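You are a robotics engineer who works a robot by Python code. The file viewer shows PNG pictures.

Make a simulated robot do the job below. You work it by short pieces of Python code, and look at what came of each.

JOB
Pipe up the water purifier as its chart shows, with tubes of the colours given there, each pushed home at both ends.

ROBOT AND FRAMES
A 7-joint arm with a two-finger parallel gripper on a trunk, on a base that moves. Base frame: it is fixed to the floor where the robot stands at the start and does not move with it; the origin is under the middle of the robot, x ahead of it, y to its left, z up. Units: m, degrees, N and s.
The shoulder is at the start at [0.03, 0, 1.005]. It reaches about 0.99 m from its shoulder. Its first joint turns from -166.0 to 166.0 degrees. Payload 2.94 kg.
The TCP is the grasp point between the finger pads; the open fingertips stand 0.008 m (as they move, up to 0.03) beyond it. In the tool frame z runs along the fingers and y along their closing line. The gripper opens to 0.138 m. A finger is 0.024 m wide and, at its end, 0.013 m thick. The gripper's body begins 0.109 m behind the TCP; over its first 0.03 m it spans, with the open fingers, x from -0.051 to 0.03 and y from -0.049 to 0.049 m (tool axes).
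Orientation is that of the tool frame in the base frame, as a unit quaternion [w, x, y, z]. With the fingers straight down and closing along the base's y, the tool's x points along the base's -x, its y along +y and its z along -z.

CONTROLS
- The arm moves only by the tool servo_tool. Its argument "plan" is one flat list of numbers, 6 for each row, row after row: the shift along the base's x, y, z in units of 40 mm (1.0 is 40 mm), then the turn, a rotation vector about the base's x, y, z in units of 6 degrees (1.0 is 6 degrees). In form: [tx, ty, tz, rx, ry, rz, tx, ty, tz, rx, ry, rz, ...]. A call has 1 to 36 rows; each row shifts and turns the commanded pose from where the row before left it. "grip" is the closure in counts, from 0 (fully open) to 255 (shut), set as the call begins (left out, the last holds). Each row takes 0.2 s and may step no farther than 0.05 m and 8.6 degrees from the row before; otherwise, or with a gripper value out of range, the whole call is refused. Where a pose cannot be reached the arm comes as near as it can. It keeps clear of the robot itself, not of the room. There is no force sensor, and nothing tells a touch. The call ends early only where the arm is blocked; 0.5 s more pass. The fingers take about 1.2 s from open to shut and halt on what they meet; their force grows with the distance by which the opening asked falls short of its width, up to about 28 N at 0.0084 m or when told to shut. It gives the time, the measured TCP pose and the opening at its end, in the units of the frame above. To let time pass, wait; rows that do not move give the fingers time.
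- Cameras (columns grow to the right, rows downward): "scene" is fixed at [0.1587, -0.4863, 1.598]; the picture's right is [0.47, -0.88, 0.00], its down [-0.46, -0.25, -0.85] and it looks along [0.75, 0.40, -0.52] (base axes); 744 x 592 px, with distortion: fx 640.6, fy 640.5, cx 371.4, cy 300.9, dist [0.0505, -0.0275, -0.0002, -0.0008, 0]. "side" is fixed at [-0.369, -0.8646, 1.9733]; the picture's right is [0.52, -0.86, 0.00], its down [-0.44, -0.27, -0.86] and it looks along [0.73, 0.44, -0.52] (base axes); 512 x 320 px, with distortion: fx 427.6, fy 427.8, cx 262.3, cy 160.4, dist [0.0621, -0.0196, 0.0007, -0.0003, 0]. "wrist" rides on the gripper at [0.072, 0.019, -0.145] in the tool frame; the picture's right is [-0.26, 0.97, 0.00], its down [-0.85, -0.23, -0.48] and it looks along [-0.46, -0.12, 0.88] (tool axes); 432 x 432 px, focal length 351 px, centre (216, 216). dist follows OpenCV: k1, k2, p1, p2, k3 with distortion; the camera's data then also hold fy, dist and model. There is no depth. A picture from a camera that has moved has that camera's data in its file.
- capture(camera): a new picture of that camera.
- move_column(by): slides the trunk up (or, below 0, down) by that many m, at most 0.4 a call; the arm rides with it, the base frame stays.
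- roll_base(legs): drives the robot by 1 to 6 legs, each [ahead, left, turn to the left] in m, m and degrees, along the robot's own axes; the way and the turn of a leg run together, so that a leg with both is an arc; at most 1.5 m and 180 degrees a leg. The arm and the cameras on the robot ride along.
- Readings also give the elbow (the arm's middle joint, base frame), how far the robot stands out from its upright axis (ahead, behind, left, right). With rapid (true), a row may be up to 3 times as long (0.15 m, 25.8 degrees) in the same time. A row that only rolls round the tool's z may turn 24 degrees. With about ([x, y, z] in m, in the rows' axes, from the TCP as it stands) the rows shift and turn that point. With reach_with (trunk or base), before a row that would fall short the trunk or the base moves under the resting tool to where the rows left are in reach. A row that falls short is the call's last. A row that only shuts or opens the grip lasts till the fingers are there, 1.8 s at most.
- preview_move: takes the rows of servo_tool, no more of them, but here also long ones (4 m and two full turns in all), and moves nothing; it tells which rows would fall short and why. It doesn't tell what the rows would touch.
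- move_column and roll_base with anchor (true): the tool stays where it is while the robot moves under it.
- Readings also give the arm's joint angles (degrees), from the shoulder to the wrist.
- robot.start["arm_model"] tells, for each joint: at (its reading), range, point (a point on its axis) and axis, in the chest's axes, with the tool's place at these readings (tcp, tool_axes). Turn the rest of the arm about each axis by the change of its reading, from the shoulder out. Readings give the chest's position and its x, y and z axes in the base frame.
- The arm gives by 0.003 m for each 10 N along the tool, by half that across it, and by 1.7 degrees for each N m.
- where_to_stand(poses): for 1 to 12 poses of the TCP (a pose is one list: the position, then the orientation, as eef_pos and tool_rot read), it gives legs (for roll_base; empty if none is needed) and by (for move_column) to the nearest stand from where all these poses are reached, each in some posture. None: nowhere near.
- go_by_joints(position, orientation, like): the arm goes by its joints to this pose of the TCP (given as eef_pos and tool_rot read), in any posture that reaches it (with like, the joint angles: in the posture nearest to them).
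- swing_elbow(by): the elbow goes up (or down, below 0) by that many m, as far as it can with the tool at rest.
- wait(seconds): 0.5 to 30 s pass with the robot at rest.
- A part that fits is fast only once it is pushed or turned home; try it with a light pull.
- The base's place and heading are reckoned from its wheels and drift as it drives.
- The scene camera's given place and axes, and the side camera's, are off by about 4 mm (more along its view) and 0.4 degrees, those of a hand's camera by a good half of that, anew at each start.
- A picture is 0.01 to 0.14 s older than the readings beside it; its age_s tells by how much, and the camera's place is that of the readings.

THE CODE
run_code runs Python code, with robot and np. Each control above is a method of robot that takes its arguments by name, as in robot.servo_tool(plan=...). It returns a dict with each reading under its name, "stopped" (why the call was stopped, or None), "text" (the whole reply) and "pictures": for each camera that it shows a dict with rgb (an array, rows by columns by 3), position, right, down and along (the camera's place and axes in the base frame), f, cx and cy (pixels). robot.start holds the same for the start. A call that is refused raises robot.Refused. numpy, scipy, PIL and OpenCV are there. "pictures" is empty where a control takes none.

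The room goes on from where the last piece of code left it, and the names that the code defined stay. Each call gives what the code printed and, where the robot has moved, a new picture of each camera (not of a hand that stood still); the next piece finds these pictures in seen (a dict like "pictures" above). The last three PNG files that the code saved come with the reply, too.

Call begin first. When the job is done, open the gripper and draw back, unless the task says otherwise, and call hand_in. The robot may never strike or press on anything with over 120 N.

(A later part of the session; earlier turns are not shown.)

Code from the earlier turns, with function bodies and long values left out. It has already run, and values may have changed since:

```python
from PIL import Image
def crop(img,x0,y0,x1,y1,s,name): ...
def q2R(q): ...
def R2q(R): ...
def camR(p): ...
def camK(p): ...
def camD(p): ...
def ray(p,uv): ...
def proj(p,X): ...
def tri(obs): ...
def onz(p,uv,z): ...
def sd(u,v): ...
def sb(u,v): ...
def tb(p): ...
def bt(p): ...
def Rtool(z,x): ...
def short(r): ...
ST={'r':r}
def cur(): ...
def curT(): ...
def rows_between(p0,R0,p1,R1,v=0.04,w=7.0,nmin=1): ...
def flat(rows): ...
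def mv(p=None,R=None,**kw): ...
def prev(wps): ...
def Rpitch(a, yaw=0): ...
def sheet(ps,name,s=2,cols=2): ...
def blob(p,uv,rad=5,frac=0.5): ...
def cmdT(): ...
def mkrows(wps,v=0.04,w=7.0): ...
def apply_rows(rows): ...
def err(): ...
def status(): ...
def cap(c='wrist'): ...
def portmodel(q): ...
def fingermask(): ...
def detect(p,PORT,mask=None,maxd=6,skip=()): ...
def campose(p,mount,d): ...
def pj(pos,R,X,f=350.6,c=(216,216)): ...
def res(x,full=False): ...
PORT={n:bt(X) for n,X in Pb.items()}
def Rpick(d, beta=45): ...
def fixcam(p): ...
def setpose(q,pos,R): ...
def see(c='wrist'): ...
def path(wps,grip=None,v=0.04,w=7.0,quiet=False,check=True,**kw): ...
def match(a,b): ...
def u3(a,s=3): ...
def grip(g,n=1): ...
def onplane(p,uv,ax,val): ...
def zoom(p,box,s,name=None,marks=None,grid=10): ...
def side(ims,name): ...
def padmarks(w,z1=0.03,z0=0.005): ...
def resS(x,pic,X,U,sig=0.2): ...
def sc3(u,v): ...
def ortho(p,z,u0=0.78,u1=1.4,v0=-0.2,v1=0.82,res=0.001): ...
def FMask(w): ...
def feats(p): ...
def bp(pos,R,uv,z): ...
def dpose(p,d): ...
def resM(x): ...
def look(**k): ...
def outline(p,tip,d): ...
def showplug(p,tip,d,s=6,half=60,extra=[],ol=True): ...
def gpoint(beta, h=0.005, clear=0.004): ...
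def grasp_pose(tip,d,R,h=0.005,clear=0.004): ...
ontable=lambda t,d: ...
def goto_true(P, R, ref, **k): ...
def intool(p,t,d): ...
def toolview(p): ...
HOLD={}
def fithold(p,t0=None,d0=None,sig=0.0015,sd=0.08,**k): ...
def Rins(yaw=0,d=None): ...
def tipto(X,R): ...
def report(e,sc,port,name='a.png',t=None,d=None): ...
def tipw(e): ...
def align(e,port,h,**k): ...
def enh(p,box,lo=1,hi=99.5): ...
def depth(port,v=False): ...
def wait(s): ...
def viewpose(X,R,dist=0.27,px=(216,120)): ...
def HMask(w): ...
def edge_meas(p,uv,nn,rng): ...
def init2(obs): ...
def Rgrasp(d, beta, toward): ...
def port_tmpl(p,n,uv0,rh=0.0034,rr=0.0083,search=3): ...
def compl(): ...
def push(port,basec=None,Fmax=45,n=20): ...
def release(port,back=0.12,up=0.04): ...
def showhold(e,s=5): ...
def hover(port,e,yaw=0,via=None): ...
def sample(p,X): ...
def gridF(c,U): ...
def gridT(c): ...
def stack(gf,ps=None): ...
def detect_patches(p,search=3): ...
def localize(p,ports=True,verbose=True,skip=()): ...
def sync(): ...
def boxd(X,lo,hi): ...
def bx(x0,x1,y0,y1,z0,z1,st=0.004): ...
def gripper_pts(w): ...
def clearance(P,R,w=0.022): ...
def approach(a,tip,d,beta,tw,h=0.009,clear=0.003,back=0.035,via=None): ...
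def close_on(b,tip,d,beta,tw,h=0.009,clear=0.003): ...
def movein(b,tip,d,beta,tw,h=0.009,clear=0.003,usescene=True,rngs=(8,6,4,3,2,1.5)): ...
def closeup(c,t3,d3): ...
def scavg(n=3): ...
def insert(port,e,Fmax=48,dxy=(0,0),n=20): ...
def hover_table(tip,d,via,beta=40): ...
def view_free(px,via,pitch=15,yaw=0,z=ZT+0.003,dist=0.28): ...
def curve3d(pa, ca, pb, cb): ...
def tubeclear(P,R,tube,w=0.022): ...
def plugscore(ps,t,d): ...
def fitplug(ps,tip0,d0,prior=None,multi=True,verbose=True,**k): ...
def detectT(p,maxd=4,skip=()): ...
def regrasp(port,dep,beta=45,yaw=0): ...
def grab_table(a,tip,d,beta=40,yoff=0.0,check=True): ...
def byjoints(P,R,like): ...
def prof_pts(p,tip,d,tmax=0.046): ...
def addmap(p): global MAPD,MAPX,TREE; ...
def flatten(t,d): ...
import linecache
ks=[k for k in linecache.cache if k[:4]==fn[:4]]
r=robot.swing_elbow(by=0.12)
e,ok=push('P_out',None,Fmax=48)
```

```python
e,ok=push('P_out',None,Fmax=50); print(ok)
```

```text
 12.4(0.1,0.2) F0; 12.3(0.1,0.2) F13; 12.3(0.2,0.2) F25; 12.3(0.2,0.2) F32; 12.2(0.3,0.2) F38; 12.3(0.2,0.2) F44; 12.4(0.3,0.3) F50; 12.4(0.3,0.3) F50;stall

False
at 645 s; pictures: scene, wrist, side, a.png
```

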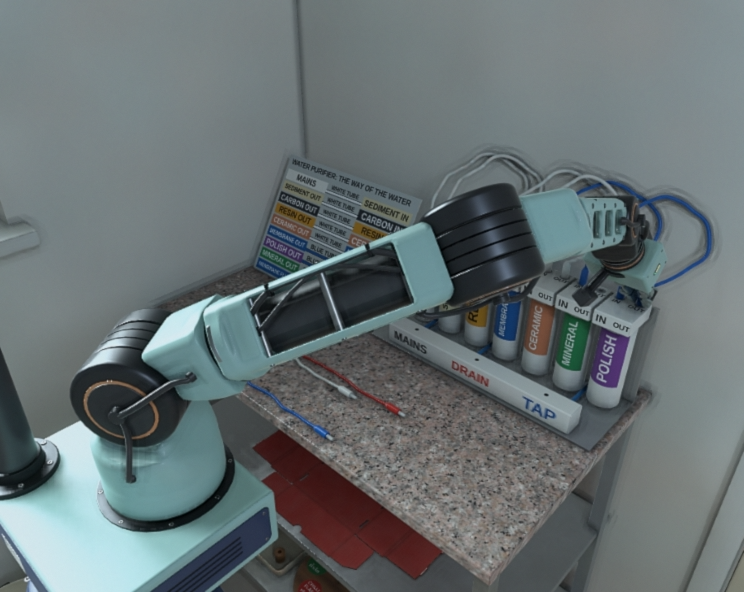

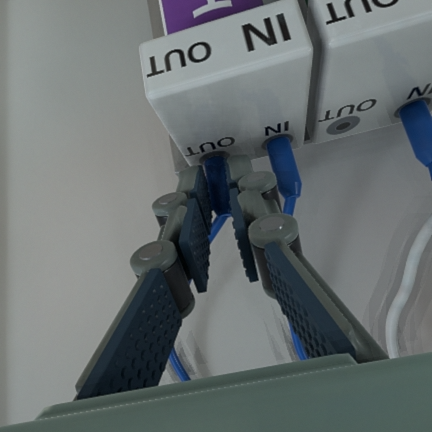

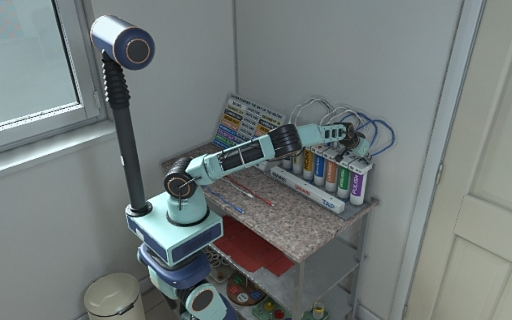

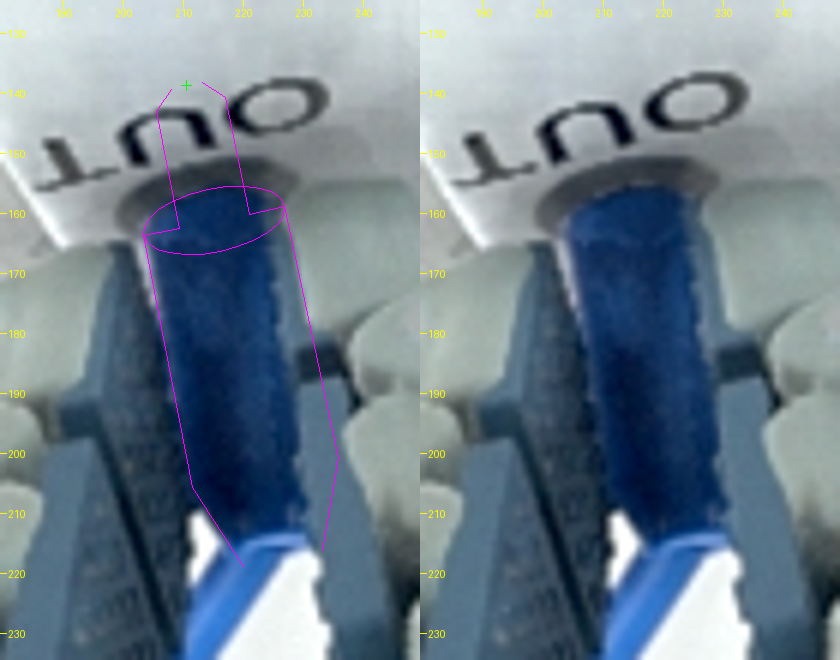

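```python
status()
print(ST['r']['text'])
port='P_out'
def obs():
    e=look(skip=[port],verbose=False); return e,tipw(e)-PORT[port]
e,r0=obs(); base=r0[2]-cmdT()[0][2]; print(r0*1000, e['TR']@HOLD['d'])
for k in range(3):
    mv(cmdT()[0]+[0,0,0.001],None,v=0.002,quiet=True); wait(0.7); e,r_=obs(); print((r_*1000).round(2),'F',(r_[2]-cmdT()[0][2]-base)/compl(),(e['TR']@HOLD['d']).round(3))
mv(cmdT()[0]+[0,0,r_[2]-cmdT()[0][2]-base],None,v=0.002); wait(0.7); e,r_=obs(); print((r_*1000).round(2))
```

```text
t 644.8 cmd [ 1.248  -0.1213  1.049 ] z [ 0.71 -0.   -0.7 ] err [0.2 0.3 0.3] [-0.   0.6  0. ] w 0.0125 J [ 53  62  59  76 -68  27  19] trunk 1.186 
time: 644.8
eef_pos: [1.1766, -0.434, 1.0493]
tool_rot: [0.376, 0.118, 0.918, -0.05]
gripper_width: 0.0125
joint angles: [53.2, 62.2, 59.3, 76.3, -67.7, 27.3, 19.0]
elbow: [0.6629, -0.3212, 1.3387]
joints allow a turn about the tool's z of: [240.0, -190.0]
trunk travel left (down, up): [-0.406, 0.047]
robot x, y, heading: [0.481, -0.023, -15.0]
stands out: [0.807, 0.283, 0.283, 0.317]
chest position: [0.4808, -0.0246, 1.1864]
chest axes: [[0.9669, -0.2551, -0.0008], [0.2551, 0.9669, 0.0002], [0.0007, -0.0004, 1.0]]
[  0.1748   0.2703 -12.3285] [-0.0077  0.0019 -1.    ]
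[  0.2    0.29 -12.33] F -4.1782214955184385 [-0.011  0.002 -1.   ]
[  0.12   0.26 -11.35] F -4.271860122083627 [-0.01   0.003 -1.   ]
[  0.12   0.26 -11.34] F -8.398772413972408 [-0.01   0.003 -1.   ]
t 648.7 cmd [ 1.248  -0.1213  1.05  ] z [ 0.71 -0.   -0.7 ] err [ 2.5 -0.2  0.3] [ 0.1  0.6 -0. ] w 0.0125 J [ 53  62  60  76 -68  28  19] trunk 1.187 
[  0.16   0.27 -11.33]
at 649 s; pictures: scene, wrist, side
```

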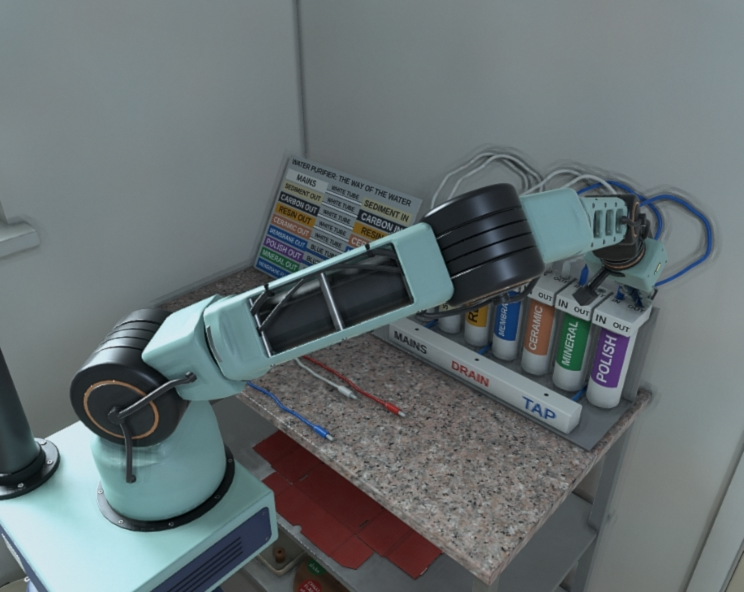

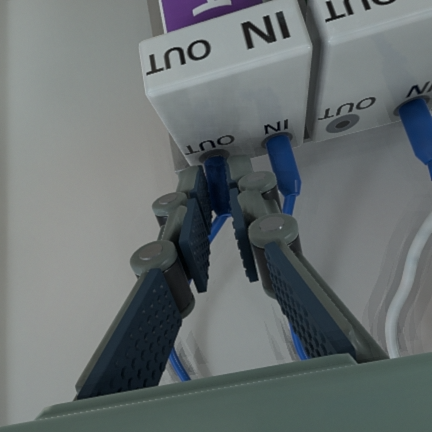

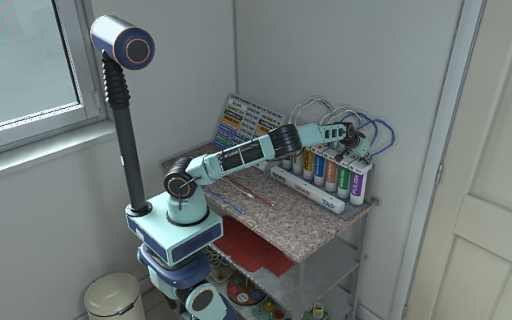

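```python
e,r0=obs(); base=r0[2]-cmdT()[0][2]
def log():
    e,r_=obs(); er=err(); F=(r_[2]-cmdT()[0][2]-base)/compl()
    print((r_*1000).round(2),'F %.0f'%F,(e['TR']@HOLD['d']).round(3),'err',er[0].round(1),er[1].round(1),np.round(ST['r']['joint angles'],1),ST['r']['gripper_width']); return e,r_,F
log()
for k in range(7):
    mv(cmdT()[0]+[0,0,-0.0015],None,v=0.002,quiet=True); wait(0.7); e,r_,F=log()
    if F>42: break
bx=(150,110,310,240); side([zoom(enh(e,bx),bx,6)],'a.png')
```

```text
[  0.16   0.26 -11.33] F 0 [-0.009  0.002 -1.   ] err [ 2.5 -0.2  0.3] [ 0.1  0.6 -0. ] [ 53.2  62.2  59.5  76.1 -67.5  27.5  18.7] 0.0125
[  0.24   0.29 -11.36] F 6 [-0.007  0.002 -1.   ] err [ 2.4 -0.2  1.8] [0.1 0.4 0.1] [ 53.2  62.2  59.4  76.2 -67.6  27.3  18.8] 0.0125
[  0.25   0.3  -11.36] F 12 [-0.004  0.002 -1.   ] err [ 2.3 -0.1  3.2] [0.  0.3 0. ] [ 53.2  62.1  59.2  76.3 -67.7  27.   19. ] 0.0125
[  0.29   0.3  -11.36] F 19 [-0.002  0.001 -1.   ] err [ 2.3 -0.1  4.7] [0.  0.2 0. ] [ 53.2  62.1  59.1  76.4 -67.8  26.8  19.2] 0.0125
[  0.3    0.31 -11.41] F 25 [ 0.001  0.001 -1.   ] err [ 2.1 -0.1  6.1] [0.  0.1 0. ] [ 53.2  62.   58.9  76.6 -68.   26.4  19.4] 0.0125
[  0.3    0.3  -11.38] F 31 [ 0.004  0.001 -1.   ] err [2.  0.  7.6] [-0.  -0.1 -0.1] [ 53.8  62.9  60.3  76.8 -70.3  27.   20.5] 0.0125
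[  0.43   0.31 -11.38] F 37 [ 0.011  0.002 -1.   ] err [ 0.8 -0.5  8.1] [ 0.1 -0.5  0.1] [ 53.9  62.9  60.2  77.  -70.4  26.5  20.6] 0.0125
[  0.38   0.31 -11.39] F 44 [ 0.009  0.002 -1.   ] err [ 0.9 -0.5  9.7] [ 0.1 -0.3  0. ] [ 53.8  63.   60.2  76.7 -70.2  26.7  20.4] 0.0125
at 657 s; pictures: scene, wrist, side, a.png
```

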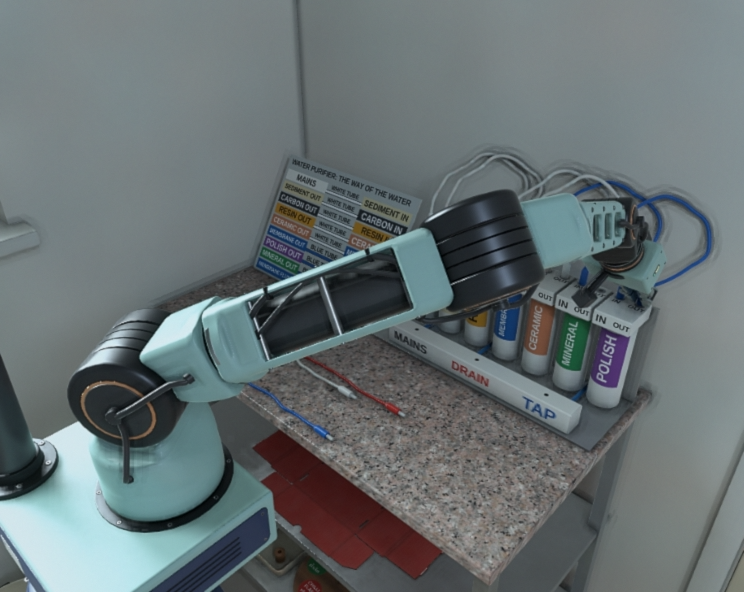

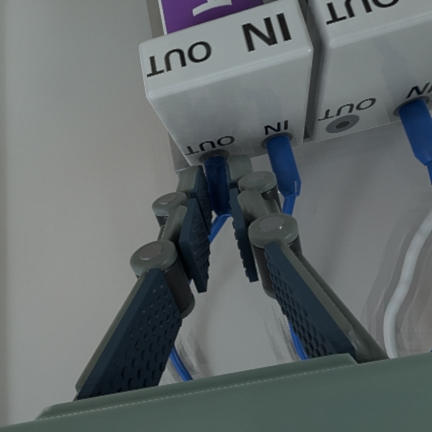

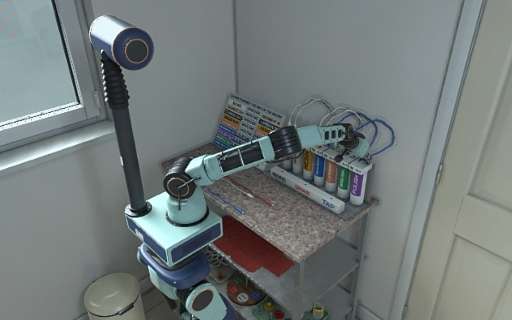

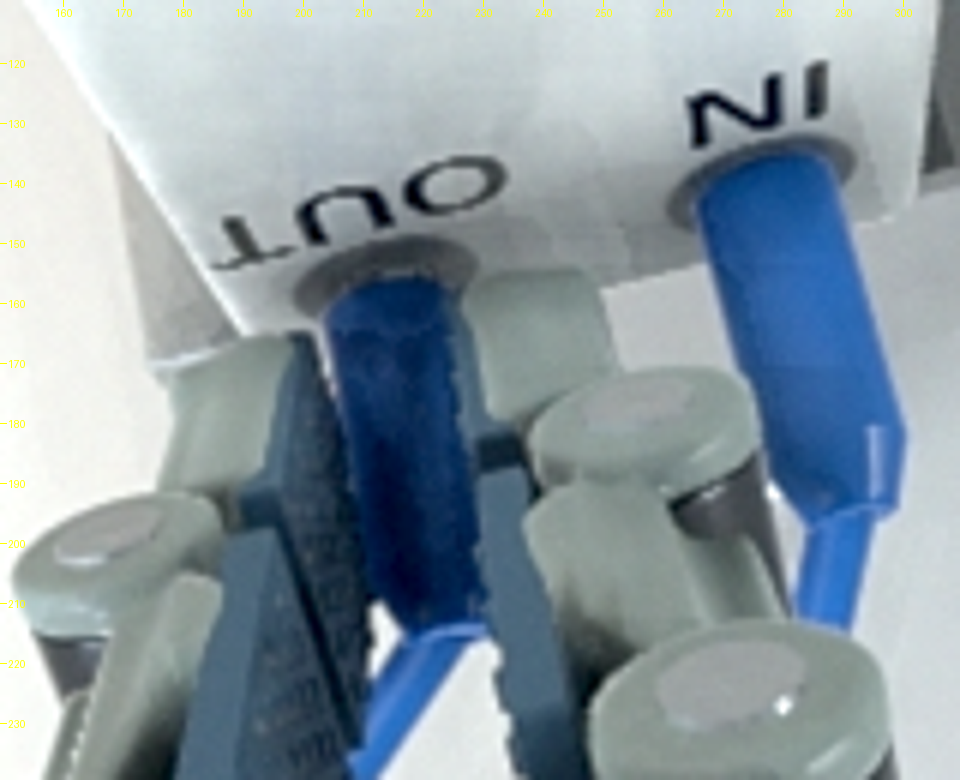

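```python
mv(cmdT()[0]+[0,0,r_[2]-cmdT()[0][2]-base],None,v=0.002); wait(0.5)
grip(216); e=look(skip=[port]); 
bx=(150,110,310,240); i1=zoom(enh(e,bx),bx,5)
p_,R_=cmdT(); mv(p_+[-0.03,0,0.006],None,v=0.01)
r=robot.swing_elbow(by=0.15); ST['r']=r; sync(); status()
e=look(skip=[port]); bx=(150,80,310,240)
side([i1,zoom(enh(e,bx),bx,5)],'a.png')
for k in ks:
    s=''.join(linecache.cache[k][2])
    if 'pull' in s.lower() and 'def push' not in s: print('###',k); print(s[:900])
```

```text
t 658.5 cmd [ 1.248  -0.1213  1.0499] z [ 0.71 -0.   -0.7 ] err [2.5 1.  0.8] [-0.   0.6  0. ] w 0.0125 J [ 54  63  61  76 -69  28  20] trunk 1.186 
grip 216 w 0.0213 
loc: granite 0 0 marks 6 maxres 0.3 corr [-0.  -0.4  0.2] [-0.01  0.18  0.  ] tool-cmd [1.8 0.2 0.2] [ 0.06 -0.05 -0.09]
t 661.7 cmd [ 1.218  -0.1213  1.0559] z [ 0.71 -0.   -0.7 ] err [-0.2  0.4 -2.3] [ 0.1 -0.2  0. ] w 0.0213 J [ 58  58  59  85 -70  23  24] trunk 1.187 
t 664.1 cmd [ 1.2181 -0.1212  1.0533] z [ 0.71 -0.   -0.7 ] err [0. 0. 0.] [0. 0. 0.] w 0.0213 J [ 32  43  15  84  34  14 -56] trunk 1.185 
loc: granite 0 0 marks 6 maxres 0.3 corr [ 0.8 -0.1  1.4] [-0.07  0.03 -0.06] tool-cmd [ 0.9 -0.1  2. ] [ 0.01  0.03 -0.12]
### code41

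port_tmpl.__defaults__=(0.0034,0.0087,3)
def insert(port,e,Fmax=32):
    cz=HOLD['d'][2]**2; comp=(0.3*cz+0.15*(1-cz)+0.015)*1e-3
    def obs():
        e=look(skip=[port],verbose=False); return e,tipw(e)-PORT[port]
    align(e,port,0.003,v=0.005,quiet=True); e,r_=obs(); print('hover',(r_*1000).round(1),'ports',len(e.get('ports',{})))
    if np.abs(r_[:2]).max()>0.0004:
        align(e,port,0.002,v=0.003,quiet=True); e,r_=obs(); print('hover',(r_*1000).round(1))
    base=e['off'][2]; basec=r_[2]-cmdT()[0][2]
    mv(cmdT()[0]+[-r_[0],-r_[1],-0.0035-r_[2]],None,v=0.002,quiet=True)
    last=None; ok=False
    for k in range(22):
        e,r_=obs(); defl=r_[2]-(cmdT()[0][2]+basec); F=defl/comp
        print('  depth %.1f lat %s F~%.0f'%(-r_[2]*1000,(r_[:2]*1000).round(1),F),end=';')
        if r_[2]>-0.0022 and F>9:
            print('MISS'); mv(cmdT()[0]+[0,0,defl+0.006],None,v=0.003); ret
at 664 s; pictures: scene, wrist, side, a.png
```

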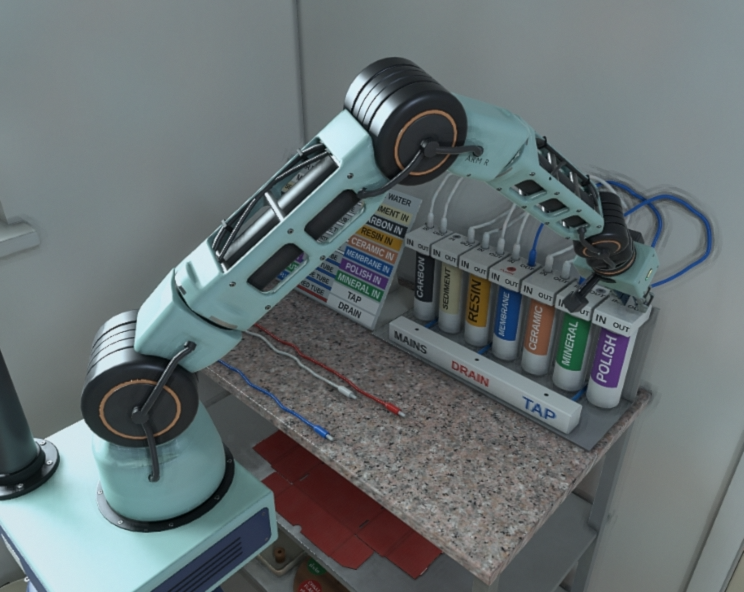

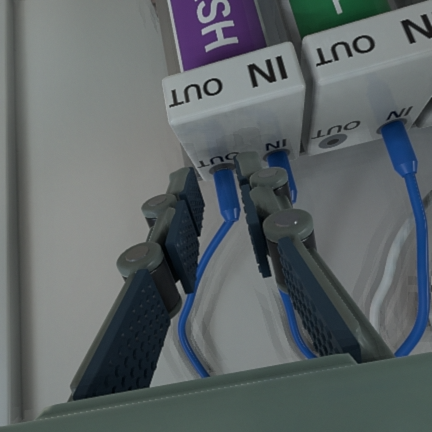

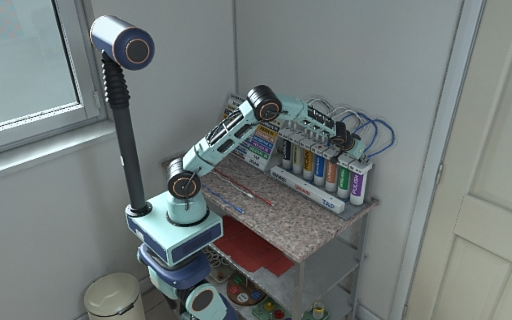

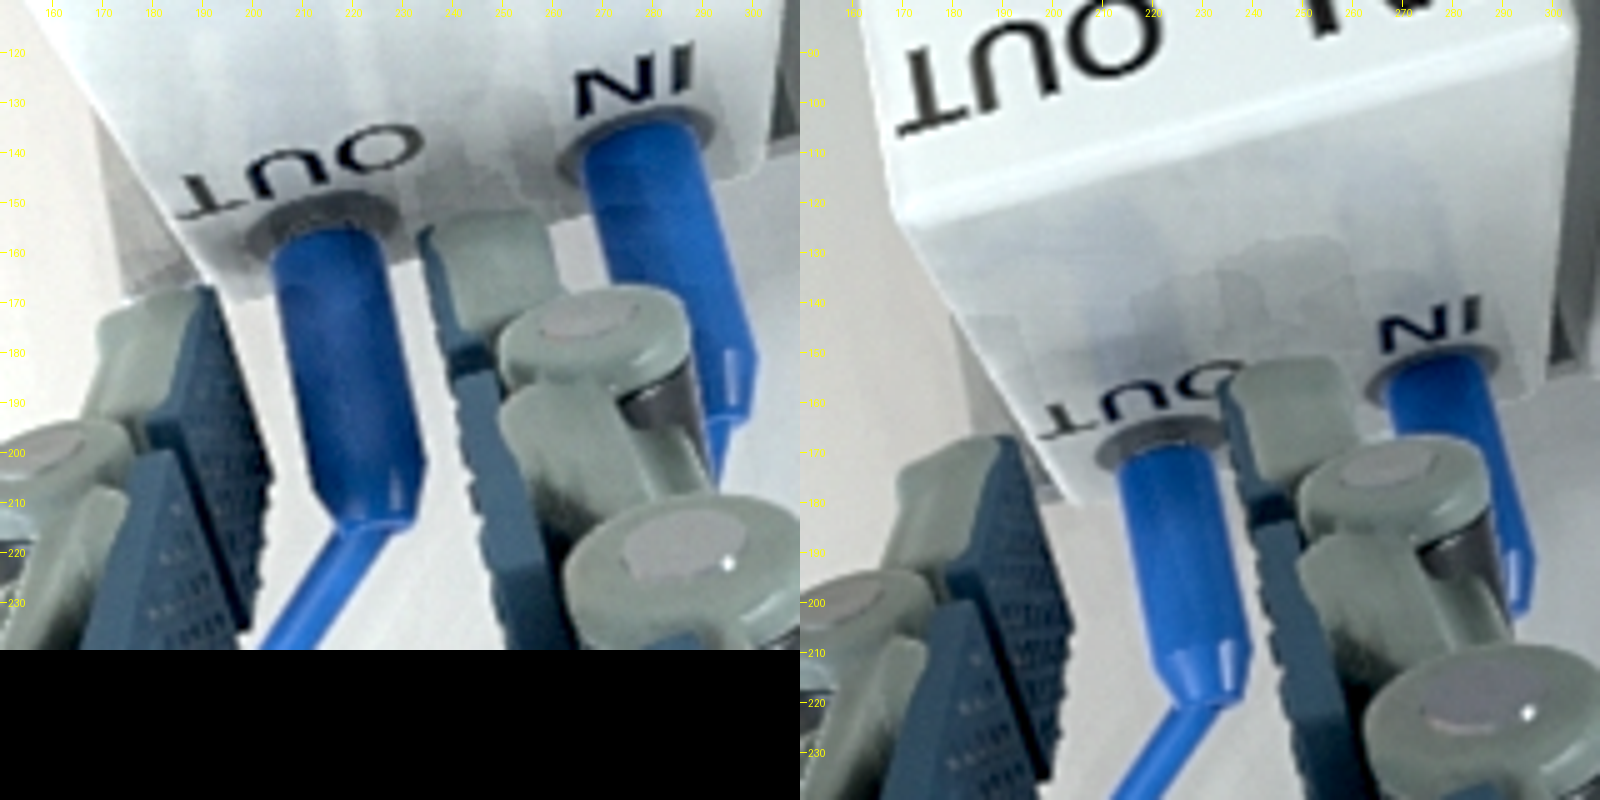

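```python
class Pusher:
    # force-like control of a held plug along -z, using the arm's known give
    def __init__(s,port):
        s.port=port; s.e,s.r=s.obs(); s.base=s.r[2]-cmdT()[0][2]; s.xy0=cmdT()[0][:2].copy(); s.z=cmdT()[1][:,2].copy(); s.c=compl(); s.F=0
    def obs(s):
        e=look(skip=[s.port],verbose=False); return e,tipw(e)-PORT[s.port]
    def to(s,F,dwell=0.6):
        lat=0.15e-3*(-s.z[2]*F)*s.z[:2]
        mv(np.r_[s.xy0+lat,s.r[2]-s.base-F*s.c],None,v=0.002,quiet=True); wait(dwell)
        s.e,s.r=s.obs(); s.F=(s.r[2]-cmdT()[0][2]-s.base)/s.c
        print(' %.2f(%.1f,%.1f) F%.0f t%.3f;'%(-s.r[2]*1000,s.r[0]*1000,s.r[1]*1000,s.F,(s.e['TR']@HOLD['d'])[0]),end='')
        return -s.r[2]
regrasp('P_out',0.0114)
pu=Pusher('P_out')
for F in (8,16,22,28,33,38,38,42):
    pu.to(F)
bx=(180,125,250,235); side([zoom(enh(pu.e,bx),bx,6)],'a.png')
```

```text
grip 216 w 0.0213 
t 666.3 cmd [ 1.2481 -0.1213  1.0482] z [ 0.71 -0.   -0.7 ] err [0.  0.3 0.3] [-0.1  0.4 -0.3] w 0.0213 J [ 27  47  10  77  32  17 -52] trunk 1.185 
loc: granite 0 0 marks 5 maxres 0.3 corr [ 0.  -0.2  0.2] [-0.02  0.03 -0.03] tool-cmd [ 0.2 -0.1  1.2] [-0.12  0.35 -0.28]
plug tip [ 1.2697 -0.1213  1.004 ] d [-0.001 -0.004 -1.   ] score 20/60
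standing plug [  0.   0. -11.]
grip 255 w 0.013 
 11.41(0.0,0.1) F8 t-0.000; 11.44(0.2,0.1) F16 t0.004; 11.49(0.3,0.2) F22 t0.001; 11.66(0.6,0.3) F27 t0.004; 12.86(0.6,0.4) F28 t0.004; 14.17(0.9,0.5) F33 t0.007; 14.17(1.0,0.5) F38 t0.011; 14.19(1.1,0.5) F42 t0.011;
at 676 s; pictures: scene, wrist, side, b.png, a.png
```

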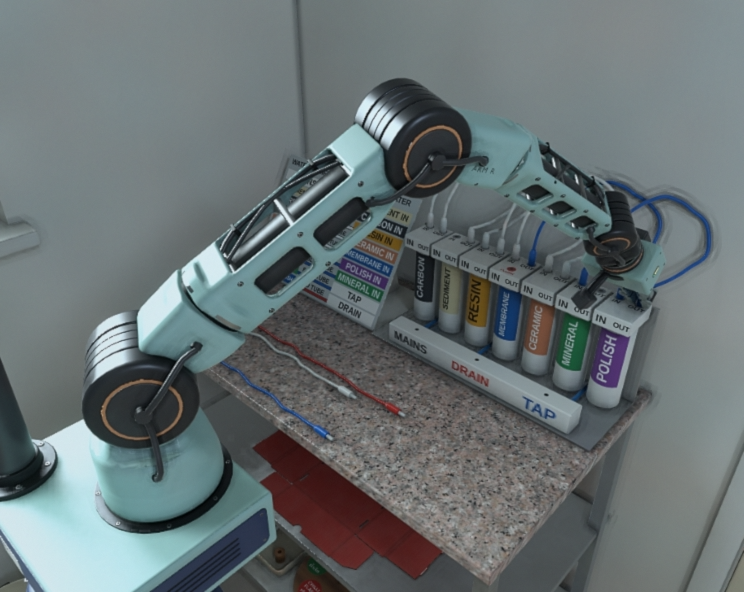

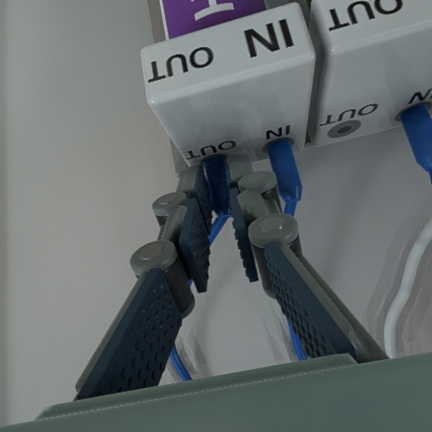

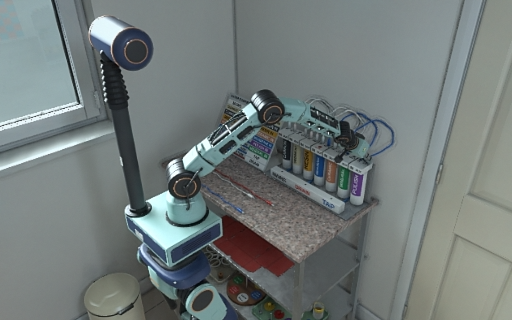

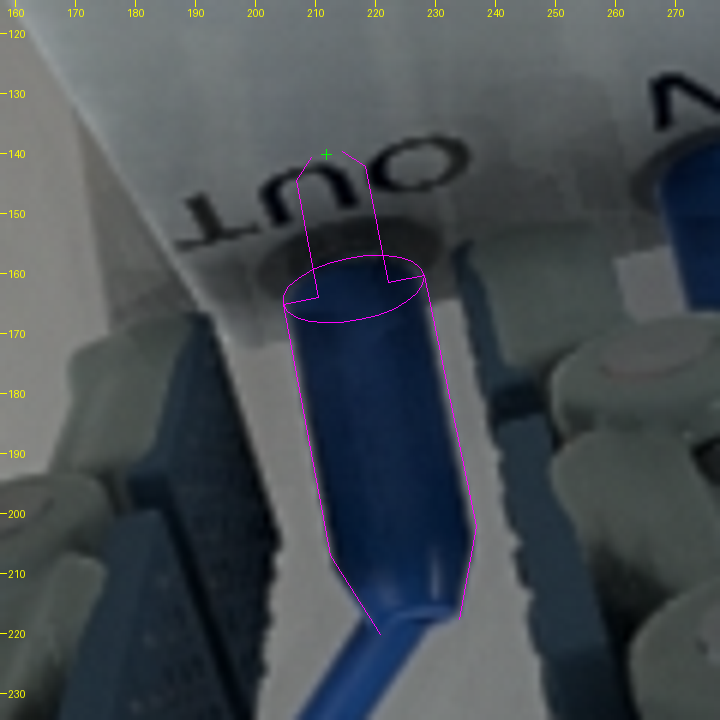

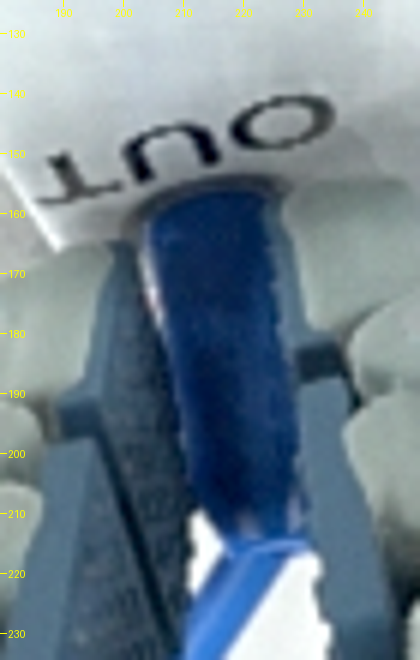

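```python
d0=-pu.r[2]
for F in (20,5,0,-4,-8,-11,-14,-16):
    dep=pu.to(F)
    if d0-dep>0.0006: print('moved'); break
pu.to(0)
side([zoom(enh(pu.e,bx),bx,6)],'a.png')
```

```text
14.11(1.0,0.6) F20 t0.008; 14.05(0.9,0.6) F5 t0.006; 14.05(0.9,0.5) F-0 t0.004; 14.04(0.9,0.5) F-4 t0.005; 14.04(0.9,0.6) F-8 t0.003; 13.97(0.9,0.5) F-11 t0.001; 13.94(0.9,0.5) F-14 t0.001; 13.94(0.8,0.5) F-16 t0.001; 14.08(0.9,0.6) F-1 t0.001;
at 686 s; pictures: scene, wrist, side, a.png
```

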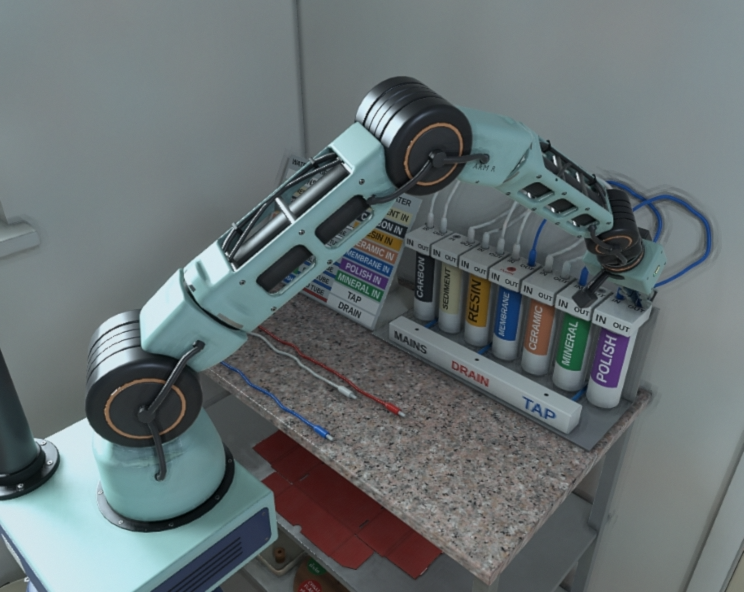

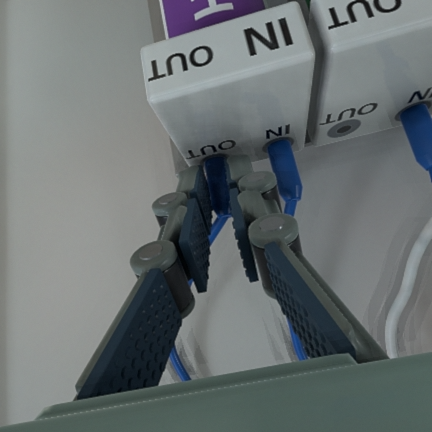

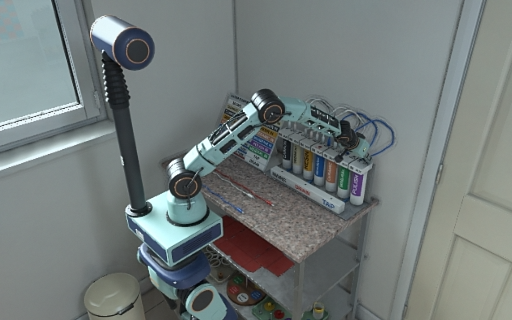

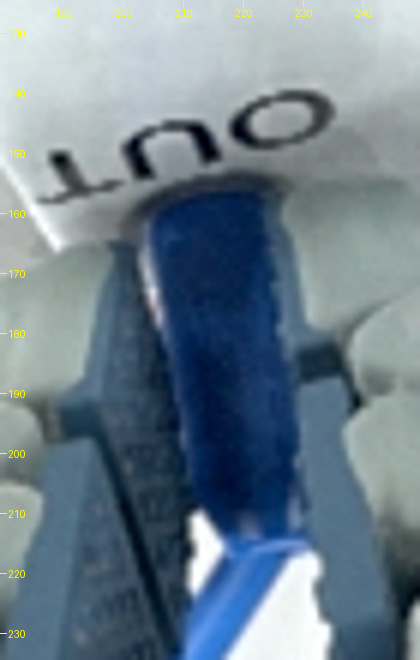

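```python
release('P_out',back=0.06,up=0.016); sync()
VERIFIED={'P_out'}
def pulltest(pu,Fp=15):
    d0=-pu.r[2]; pu.to(10,0.5); d1=pu.to(0,0.5); ok=True
    for F in (-6,-11,-Fp):
        dep=pu.to(F)
        if d1-dep>0.0005: ok=False; break
    pu.to(0,0.5); print('\n  pull:', 'holds' if ok else 'MOVED','%.2f -> %.2f'%(d0*1000,-pu.r[2]*1000)); return ok
def seat(pu,Fs=(15,26,33,38),Fmax=44):
    for F in Fs: last=-pu.r[2]; dep=pu.to(F)
    for k in range(8):
        if dep-last<0.00015 and dep>0.0133 and pu.F>35: break
        last=dep; dep=pu.to(min(Fmax,Fs[-1]+3*k))
    print(); return dep
def checkplug(port):
    tipP=PORT[port]+[0,0,-0.0142]; dP=np.array([0,0,-1.]); R=Rpitch(45,0); P,g,dt=grasp_pose(tipP,dP,R,h=0.008,clear=0.0035)
    path([(P+[-0.06,0,0.016],R)],v=0.02,quiet=True)
    J=ST['r']['joint angles']
    if abs(J[2])>30: ST['r']=robot.swing_elbow(by=0.15)
    sync(); e=look(verbose=False); goto_true(P+[-0.025,0,0.008],R,e,v=0.012,quiet=True)
    print('==',port); regrasp(port,0.0142); im=Image.open('b.png').copy()
    pu=Pusher(port); seat(pu); ok=pulltest(pu)
    if ok: VERIFIED.add(port)
    bx=(165,115,265,235); im2=zoom(enh(pu.e,bx),bx,6)
    release(port,back=0.06,up=0.016); sync()
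    return ok,im,im2
ims=[]
for port in ('P_in','Mi_in'):
    ok,i1,i2=checkplug(port); ims+=[i2]
side(ims,'a.png')
```

```text
grip 216 w 0.0216 
t 688.1 cmd [ 1.1881 -0.1212  1.0616] z [ 0.71 -0.   -0.7 ] err [1.  0.4 2.8] [ 0.2  0.3 -0.1] w 0.0211 J [ 37  39  19  91  34  12 -58] trunk 1.185 
== P_in
grip 216 w 0.0211 
t 692.1 cmd [ 1.2497 -0.0867  1.0485] z [ 0.7   0.   -0.71] err [-1.1  0.9 -2.3] [-0.1 -0.  -0.2] w 0.0211 J [ 24  46   9  80  32  14 -49] trunk 1.185 
loc: granite 0 0 marks 6 maxres 0.3 corr [-0.5 -0.2  0.8] [-0.06  0.01 -0.04] tool-cmd [-1.   0.1 -0.8] [-0.13 -0.12 -0.19]
plug tip [ 1.2697 -0.0862  0.9996] d [-0.005 -0.009 -1.   ] score 22/60
standing plug [  0.1   0.2 -15.3]
grip 255 w 0.0122 
 14.22(0.0,-0.0) F15 t0.001; 14.24(0.1,-0.0) F26 t0.001; 14.51(0.2,-0.0) F32 t0.004; 14.55(0.2,-0.0) F38 t0.008;
 14.53(0.2,-0.0) F10 t0.001; 14.54(0.2,0.0) F-0 t0.001; 14.47(0.0,0.0) F-6 t-0.007; 13.87(0.1,0.0) F-9 t-0.009; 13.66(0.1,0.0) F1 t-0.007;
  pull: MOVED 14.55 -> 13.66
grip 216 w 0.021 
t 706.2 cmd [ 1.1897 -0.0868  1.0648] z [ 0.7   0.   -0.71] err [-0.6  1.5 -1.9] [ 0.3 -0.2 -0.1] w 0.021 J [ 34  38  19  94  33   9 -54] trunk 1.185 
== Mi_in
grip 216 w 0.021 
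t 711.0 cmd [ 1.2491 -0.016   1.0459] z [ 0.71  0.   -0.7 ] err [0.1 0.6 2.2] [0.1 0.2 0.2] w 0.021 J [ 16  43   7  85  33   9 -44] trunk 1.185 
loc: granite 0 0 marks 5 maxres 0.1 corr [ 0.4 -0.3  0.8] [ 0.    0.27 -0.05] tool-cmd [-0.7  0.3  2.1] [0.08 0.54 0.1 ]
plug tip [ 1.2697 -0.0169  0.9994] d [-0.005 -0.003 -1.   ] score 22/60
standing plug [  0.   -0.5 -15.5]
grip 255 w 0.0139 
 14.22(0.0,-0.0) F15 t0.001; 14.25(0.3,-0.1) F26 t0.006; 14.24(0.5,-0.1) F33 t0.010; 14.25(0.7,-0.2) F38 t0.011;
 14.24(0.6,-0.2) F10 t0.005; 14.23(0.6,-0.2) F0 t0.004; 14.21(0.5,-0.2) F-6 t0.003; 14.18(0.4,-0.2) F-11 t0.002; 14.18(0.4,-0.2) F-15 t0.002; 14.18(0.4,-0.2) F-0 t0.004;
  pull: holds 14.25 -> 14.18
grip 216 w 0.0213 
t 725.1 cmd [ 1.1891 -0.0163  1.0619] z [ 0.71  0.   -0.7 ] err [-0.8  1.4  1.4] [-0.2 -0.1  0. ] w 0.0213 J [ 26  34  17 100  32   3 -48] trunk 1.186
at 725 s; pictures: scene, wrist, side, b.png, a.png
```

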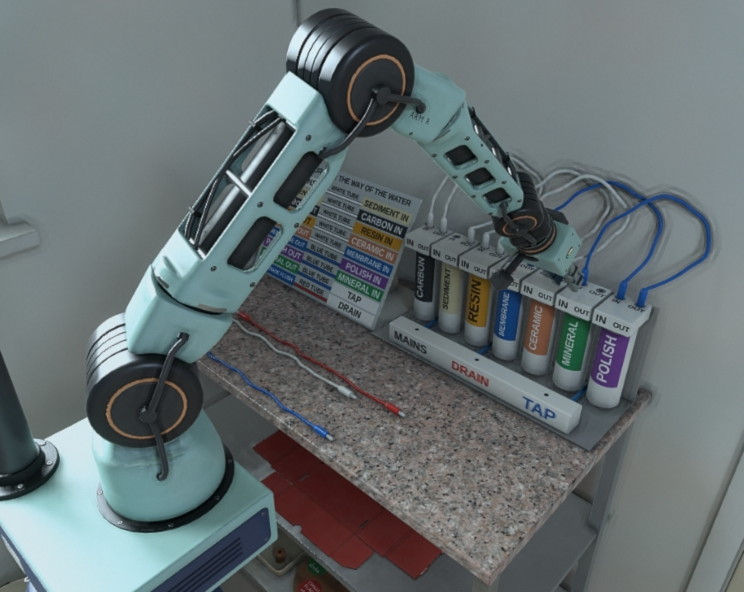

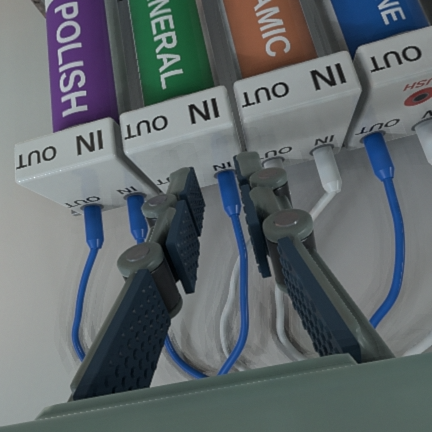

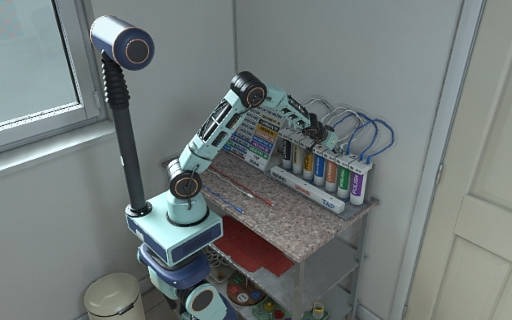

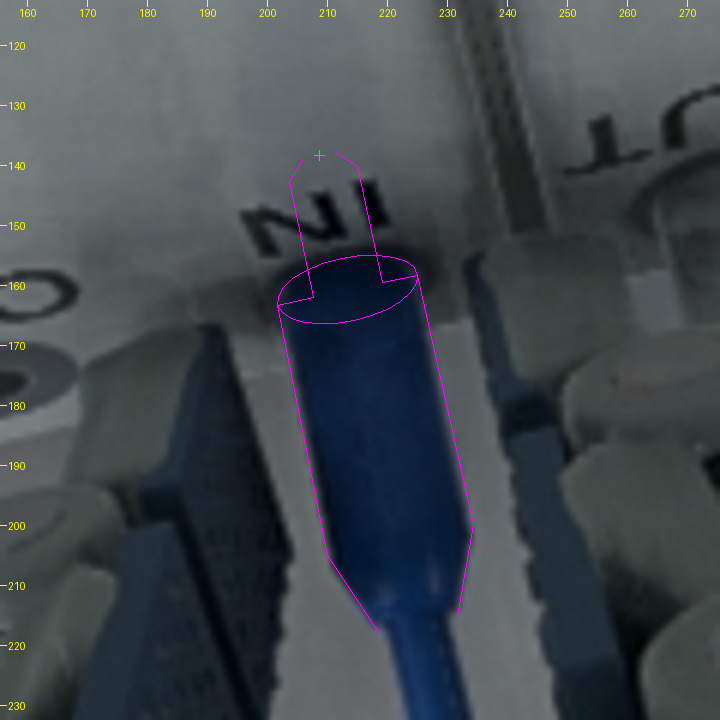

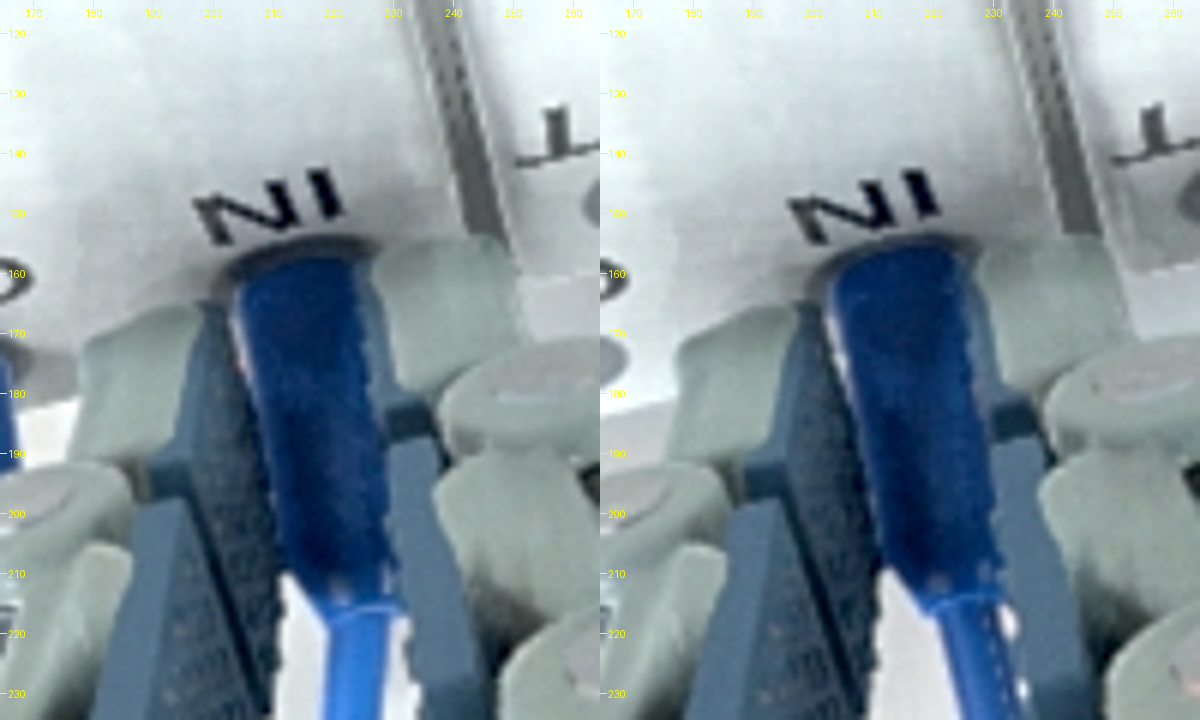

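```python
def goplug(port,dep=0.0142):
    tipP=PORT[port]+[0,0,-dep]; dP=np.array([0,0,-1.]); R=Rpitch(45,0); P,g,dt=grasp_pose(tipP,dP,R,h=0.008,clear=0.0035)
    path([(P+[-0.06,0,0.016],R)],v=0.02,quiet=True)
    J=ST['r']['joint angles']
    if abs(J[2])>30: ST['r']=robot.swing_elbow(by=0.15)
    sync(); e=look(verbose=False); goto_true(P+[-0.025,0,0.008],R,e,v=0.012,quiet=True)
    print('==',port); regrasp(port,dep)
goplug('P_in',0.0138)
pu=Pusher('P_in'); bx=(185,135,245,225); ims=[zoom(enh(pu.e,bx),bx,7)]
def lg(F,dw=0.6):
    pu.to(F,dw); er=err(); print('  err',er[0].round(1),er[1].round(1),np.round(ST['r']['joint angles'],1))
for F in (0,12,22,28,33,38,43,48): lg(F)
ims.append(zoom(enh(pu.e,bx),bx,7))
for F in (30,15,5,0): lg(F)
ims.append(zoom(enh(pu.e,bx),bx,7)); side(ims,'a.png')
```

```text
== P_in
grip 216 w 0.0213 
t 729.6 cmd [ 1.2483 -0.0852  1.048 ] z [ 0.71  0.   -0.71] err [ 0.3 -1.1  0.2] [-0.1  0.2 -0.3] w 0.0213 J [ 25  46  10  80  32  14 -49] trunk 1.187 
loc: granite 0 0 marks 6 maxres 0.3 corr [-0.   0.6  0. ] [-0.05  0.02  0.02] tool-cmd [-0.  -0.4  0.1] [-0.13  0.26 -0.18]
plug tip [ 1.2697 -0.0865  0.9996] d [-0.006 -0.002 -1.   ] score 23/60
standing plug [  0.1  -0.1 -15.4]
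Traceback (most recent call last):
  File "code125", line 8, in <module>
    goplug('P_in',0.0138)
    ~~~~~~^^^^^^^^^^^^^^^
  File "code125", line 7, in goplug
    print('==',port); regrasp(port,dep)
                      ~~~~~~~^^^^^^^^^^
  File "code78", line 10, in regrasp
    assert abs(t3[2]-tipP[2])<0.0015
           ^^^^^^^^^^^^^^^^^^^^^^^^^
AssertionError
at 730 s; pictures: scene, wrist, side, b.png
```

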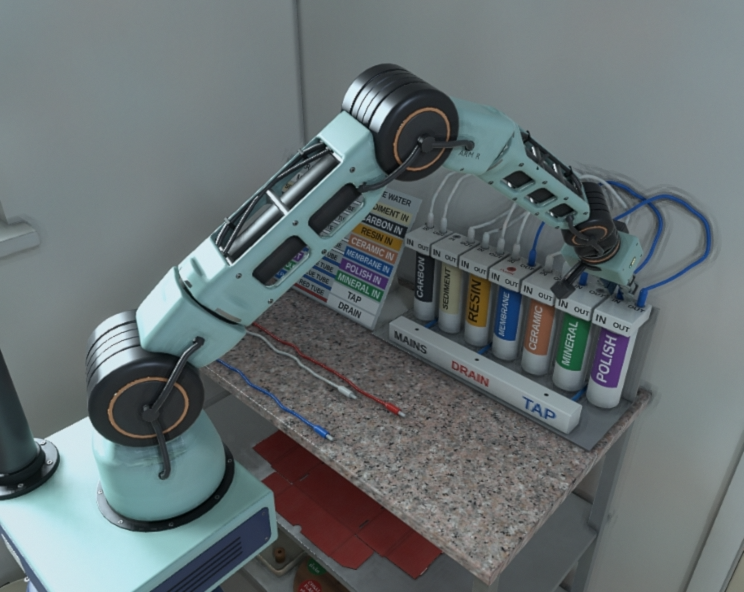

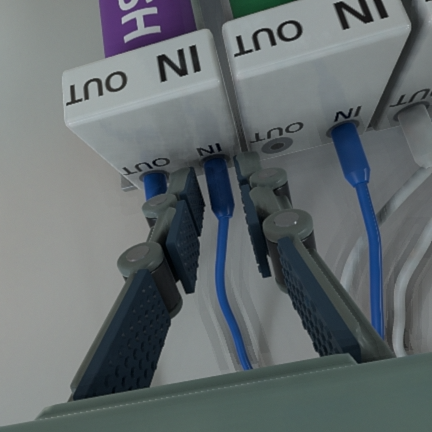

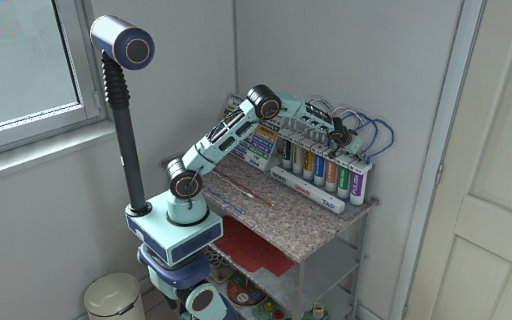

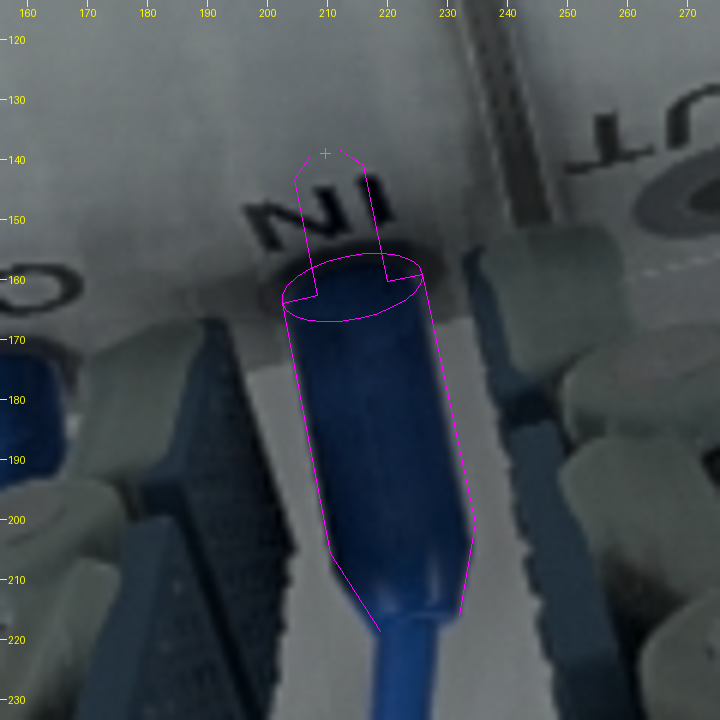

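```python
def closeon(port,dep):
    grip(255); c2=look(skip=[port],verbose=False); HOLD['t'],HOLD['d']=intool(c2,PORT[port]+[0,0,-dep],np.array([0,0,-1.]))
closeon('P_in',0.0133)
pu=Pusher('P_in'); bx=(185,135,245,225); ims=[zoom(enh(pu.e,bx),bx,7)]
def lg(F,dw=0.6):
    pu.to(F,dw); er=err(); print('  err',er[0].round(1),er[1].round(1),np.round(ST['r']['joint angles'],1))
for F in (0,12,22,28,33,38,43,48): lg(F)
ims.append(zoom(enh(pu.e,bx),bx,7))
for F in (30,15,5,0): lg(F)
ims.append(zoom(enh(pu.e,bx),bx,7)); side(ims,'a.png')
```

```text
grip 255 w 0.0126 
 13.30(0.0,-0.0) F-0 t0.001;  err [ 1.3 -0.7 -1.1] [-0.2  0.1 -0.1] [ 24.5  45.7   9.8  80.   31.6  13.9 -48.6]
 13.31(0.0,-0.0) F12 t0.005;  err [ 0.2 -0.7  1.7] [-0.1 -0.1 -0.1] [ 24.8  45.8  10.3  80.2  31.6  13.5 -48.9]
 13.32(0.0,-0.1) F22 t0.005;  err [-0.4 -0.7  4.1] [-0.2 -0.1 -0. ] [ 24.7  45.9  10.2  80.   31.6  13.6 -48.8]
 14.05(0.1,-0.1) F25 t0.007;  err [-1.3 -0.3  6.2] [-0.1 -0.3 -0.1] [ 25.   46.   10.5  80.1  31.6  13.3 -49.1]
 14.11(0.2,-0.1) F33 t0.011;  err [-1.7 -0.4  8. ] [-0.1 -0.5 -0. ] [ 25.3  46.1  10.9  80.2  31.7  13.  -49.3]
 14.16(0.2,-0.2) F38 t0.009;  err [-2.1 -0.5  9.2] [-0.1 -0.4 -0. ] [ 25.1  46.2  10.7  79.9  31.6  13.3 -49.2]
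 14.21(0.3,-0.3) F43 t0.012;  err [-2.4 -0.6 10.4] [-0.1 -0.5 -0.1] [ 25.4  46.3  11.1  80.   31.6  13.  -49.4]
 14.22(0.3,-0.4) F48 t0.013;  err [-3.1 -0.4 11. ] [-0.2 -0.5 -0.1] [ 25.3  46.4  11.   80.   31.6  12.9 -49.3]
 14.09(0.3,-0.4) F31 t0.012;  err [-1.6 -0.5  6.7] [-0.1 -0.5 -0. ] [ 25.2  46.2  10.9  80.1  31.6  13.1 -49.2]
 14.21(0.3,-0.4) F14 t0.005;  err [-0.3 -0.5  3.1] [-0.  -0.1 -0.1] [ 25.   46.   10.5  80.   31.5  13.5 -48.9]
 14.20(0.3,-0.4) F5 t0.005;  err [ 0.5 -0.4  0.8] [-0.1 -0.1 -0.1] [ 25.   45.9  10.6  80.2  31.5  13.4 -48.9]
 14.20(0.2,-0.4) F0 t0.004;  err [ 0.9 -0.5 -0.3] [-0.1 -0.  -0.2] [ 24.9  45.9  10.4  80.1  31.4  13.6 -48.8]
at 743 s; pictures: scene, wrist, side, a.png
```

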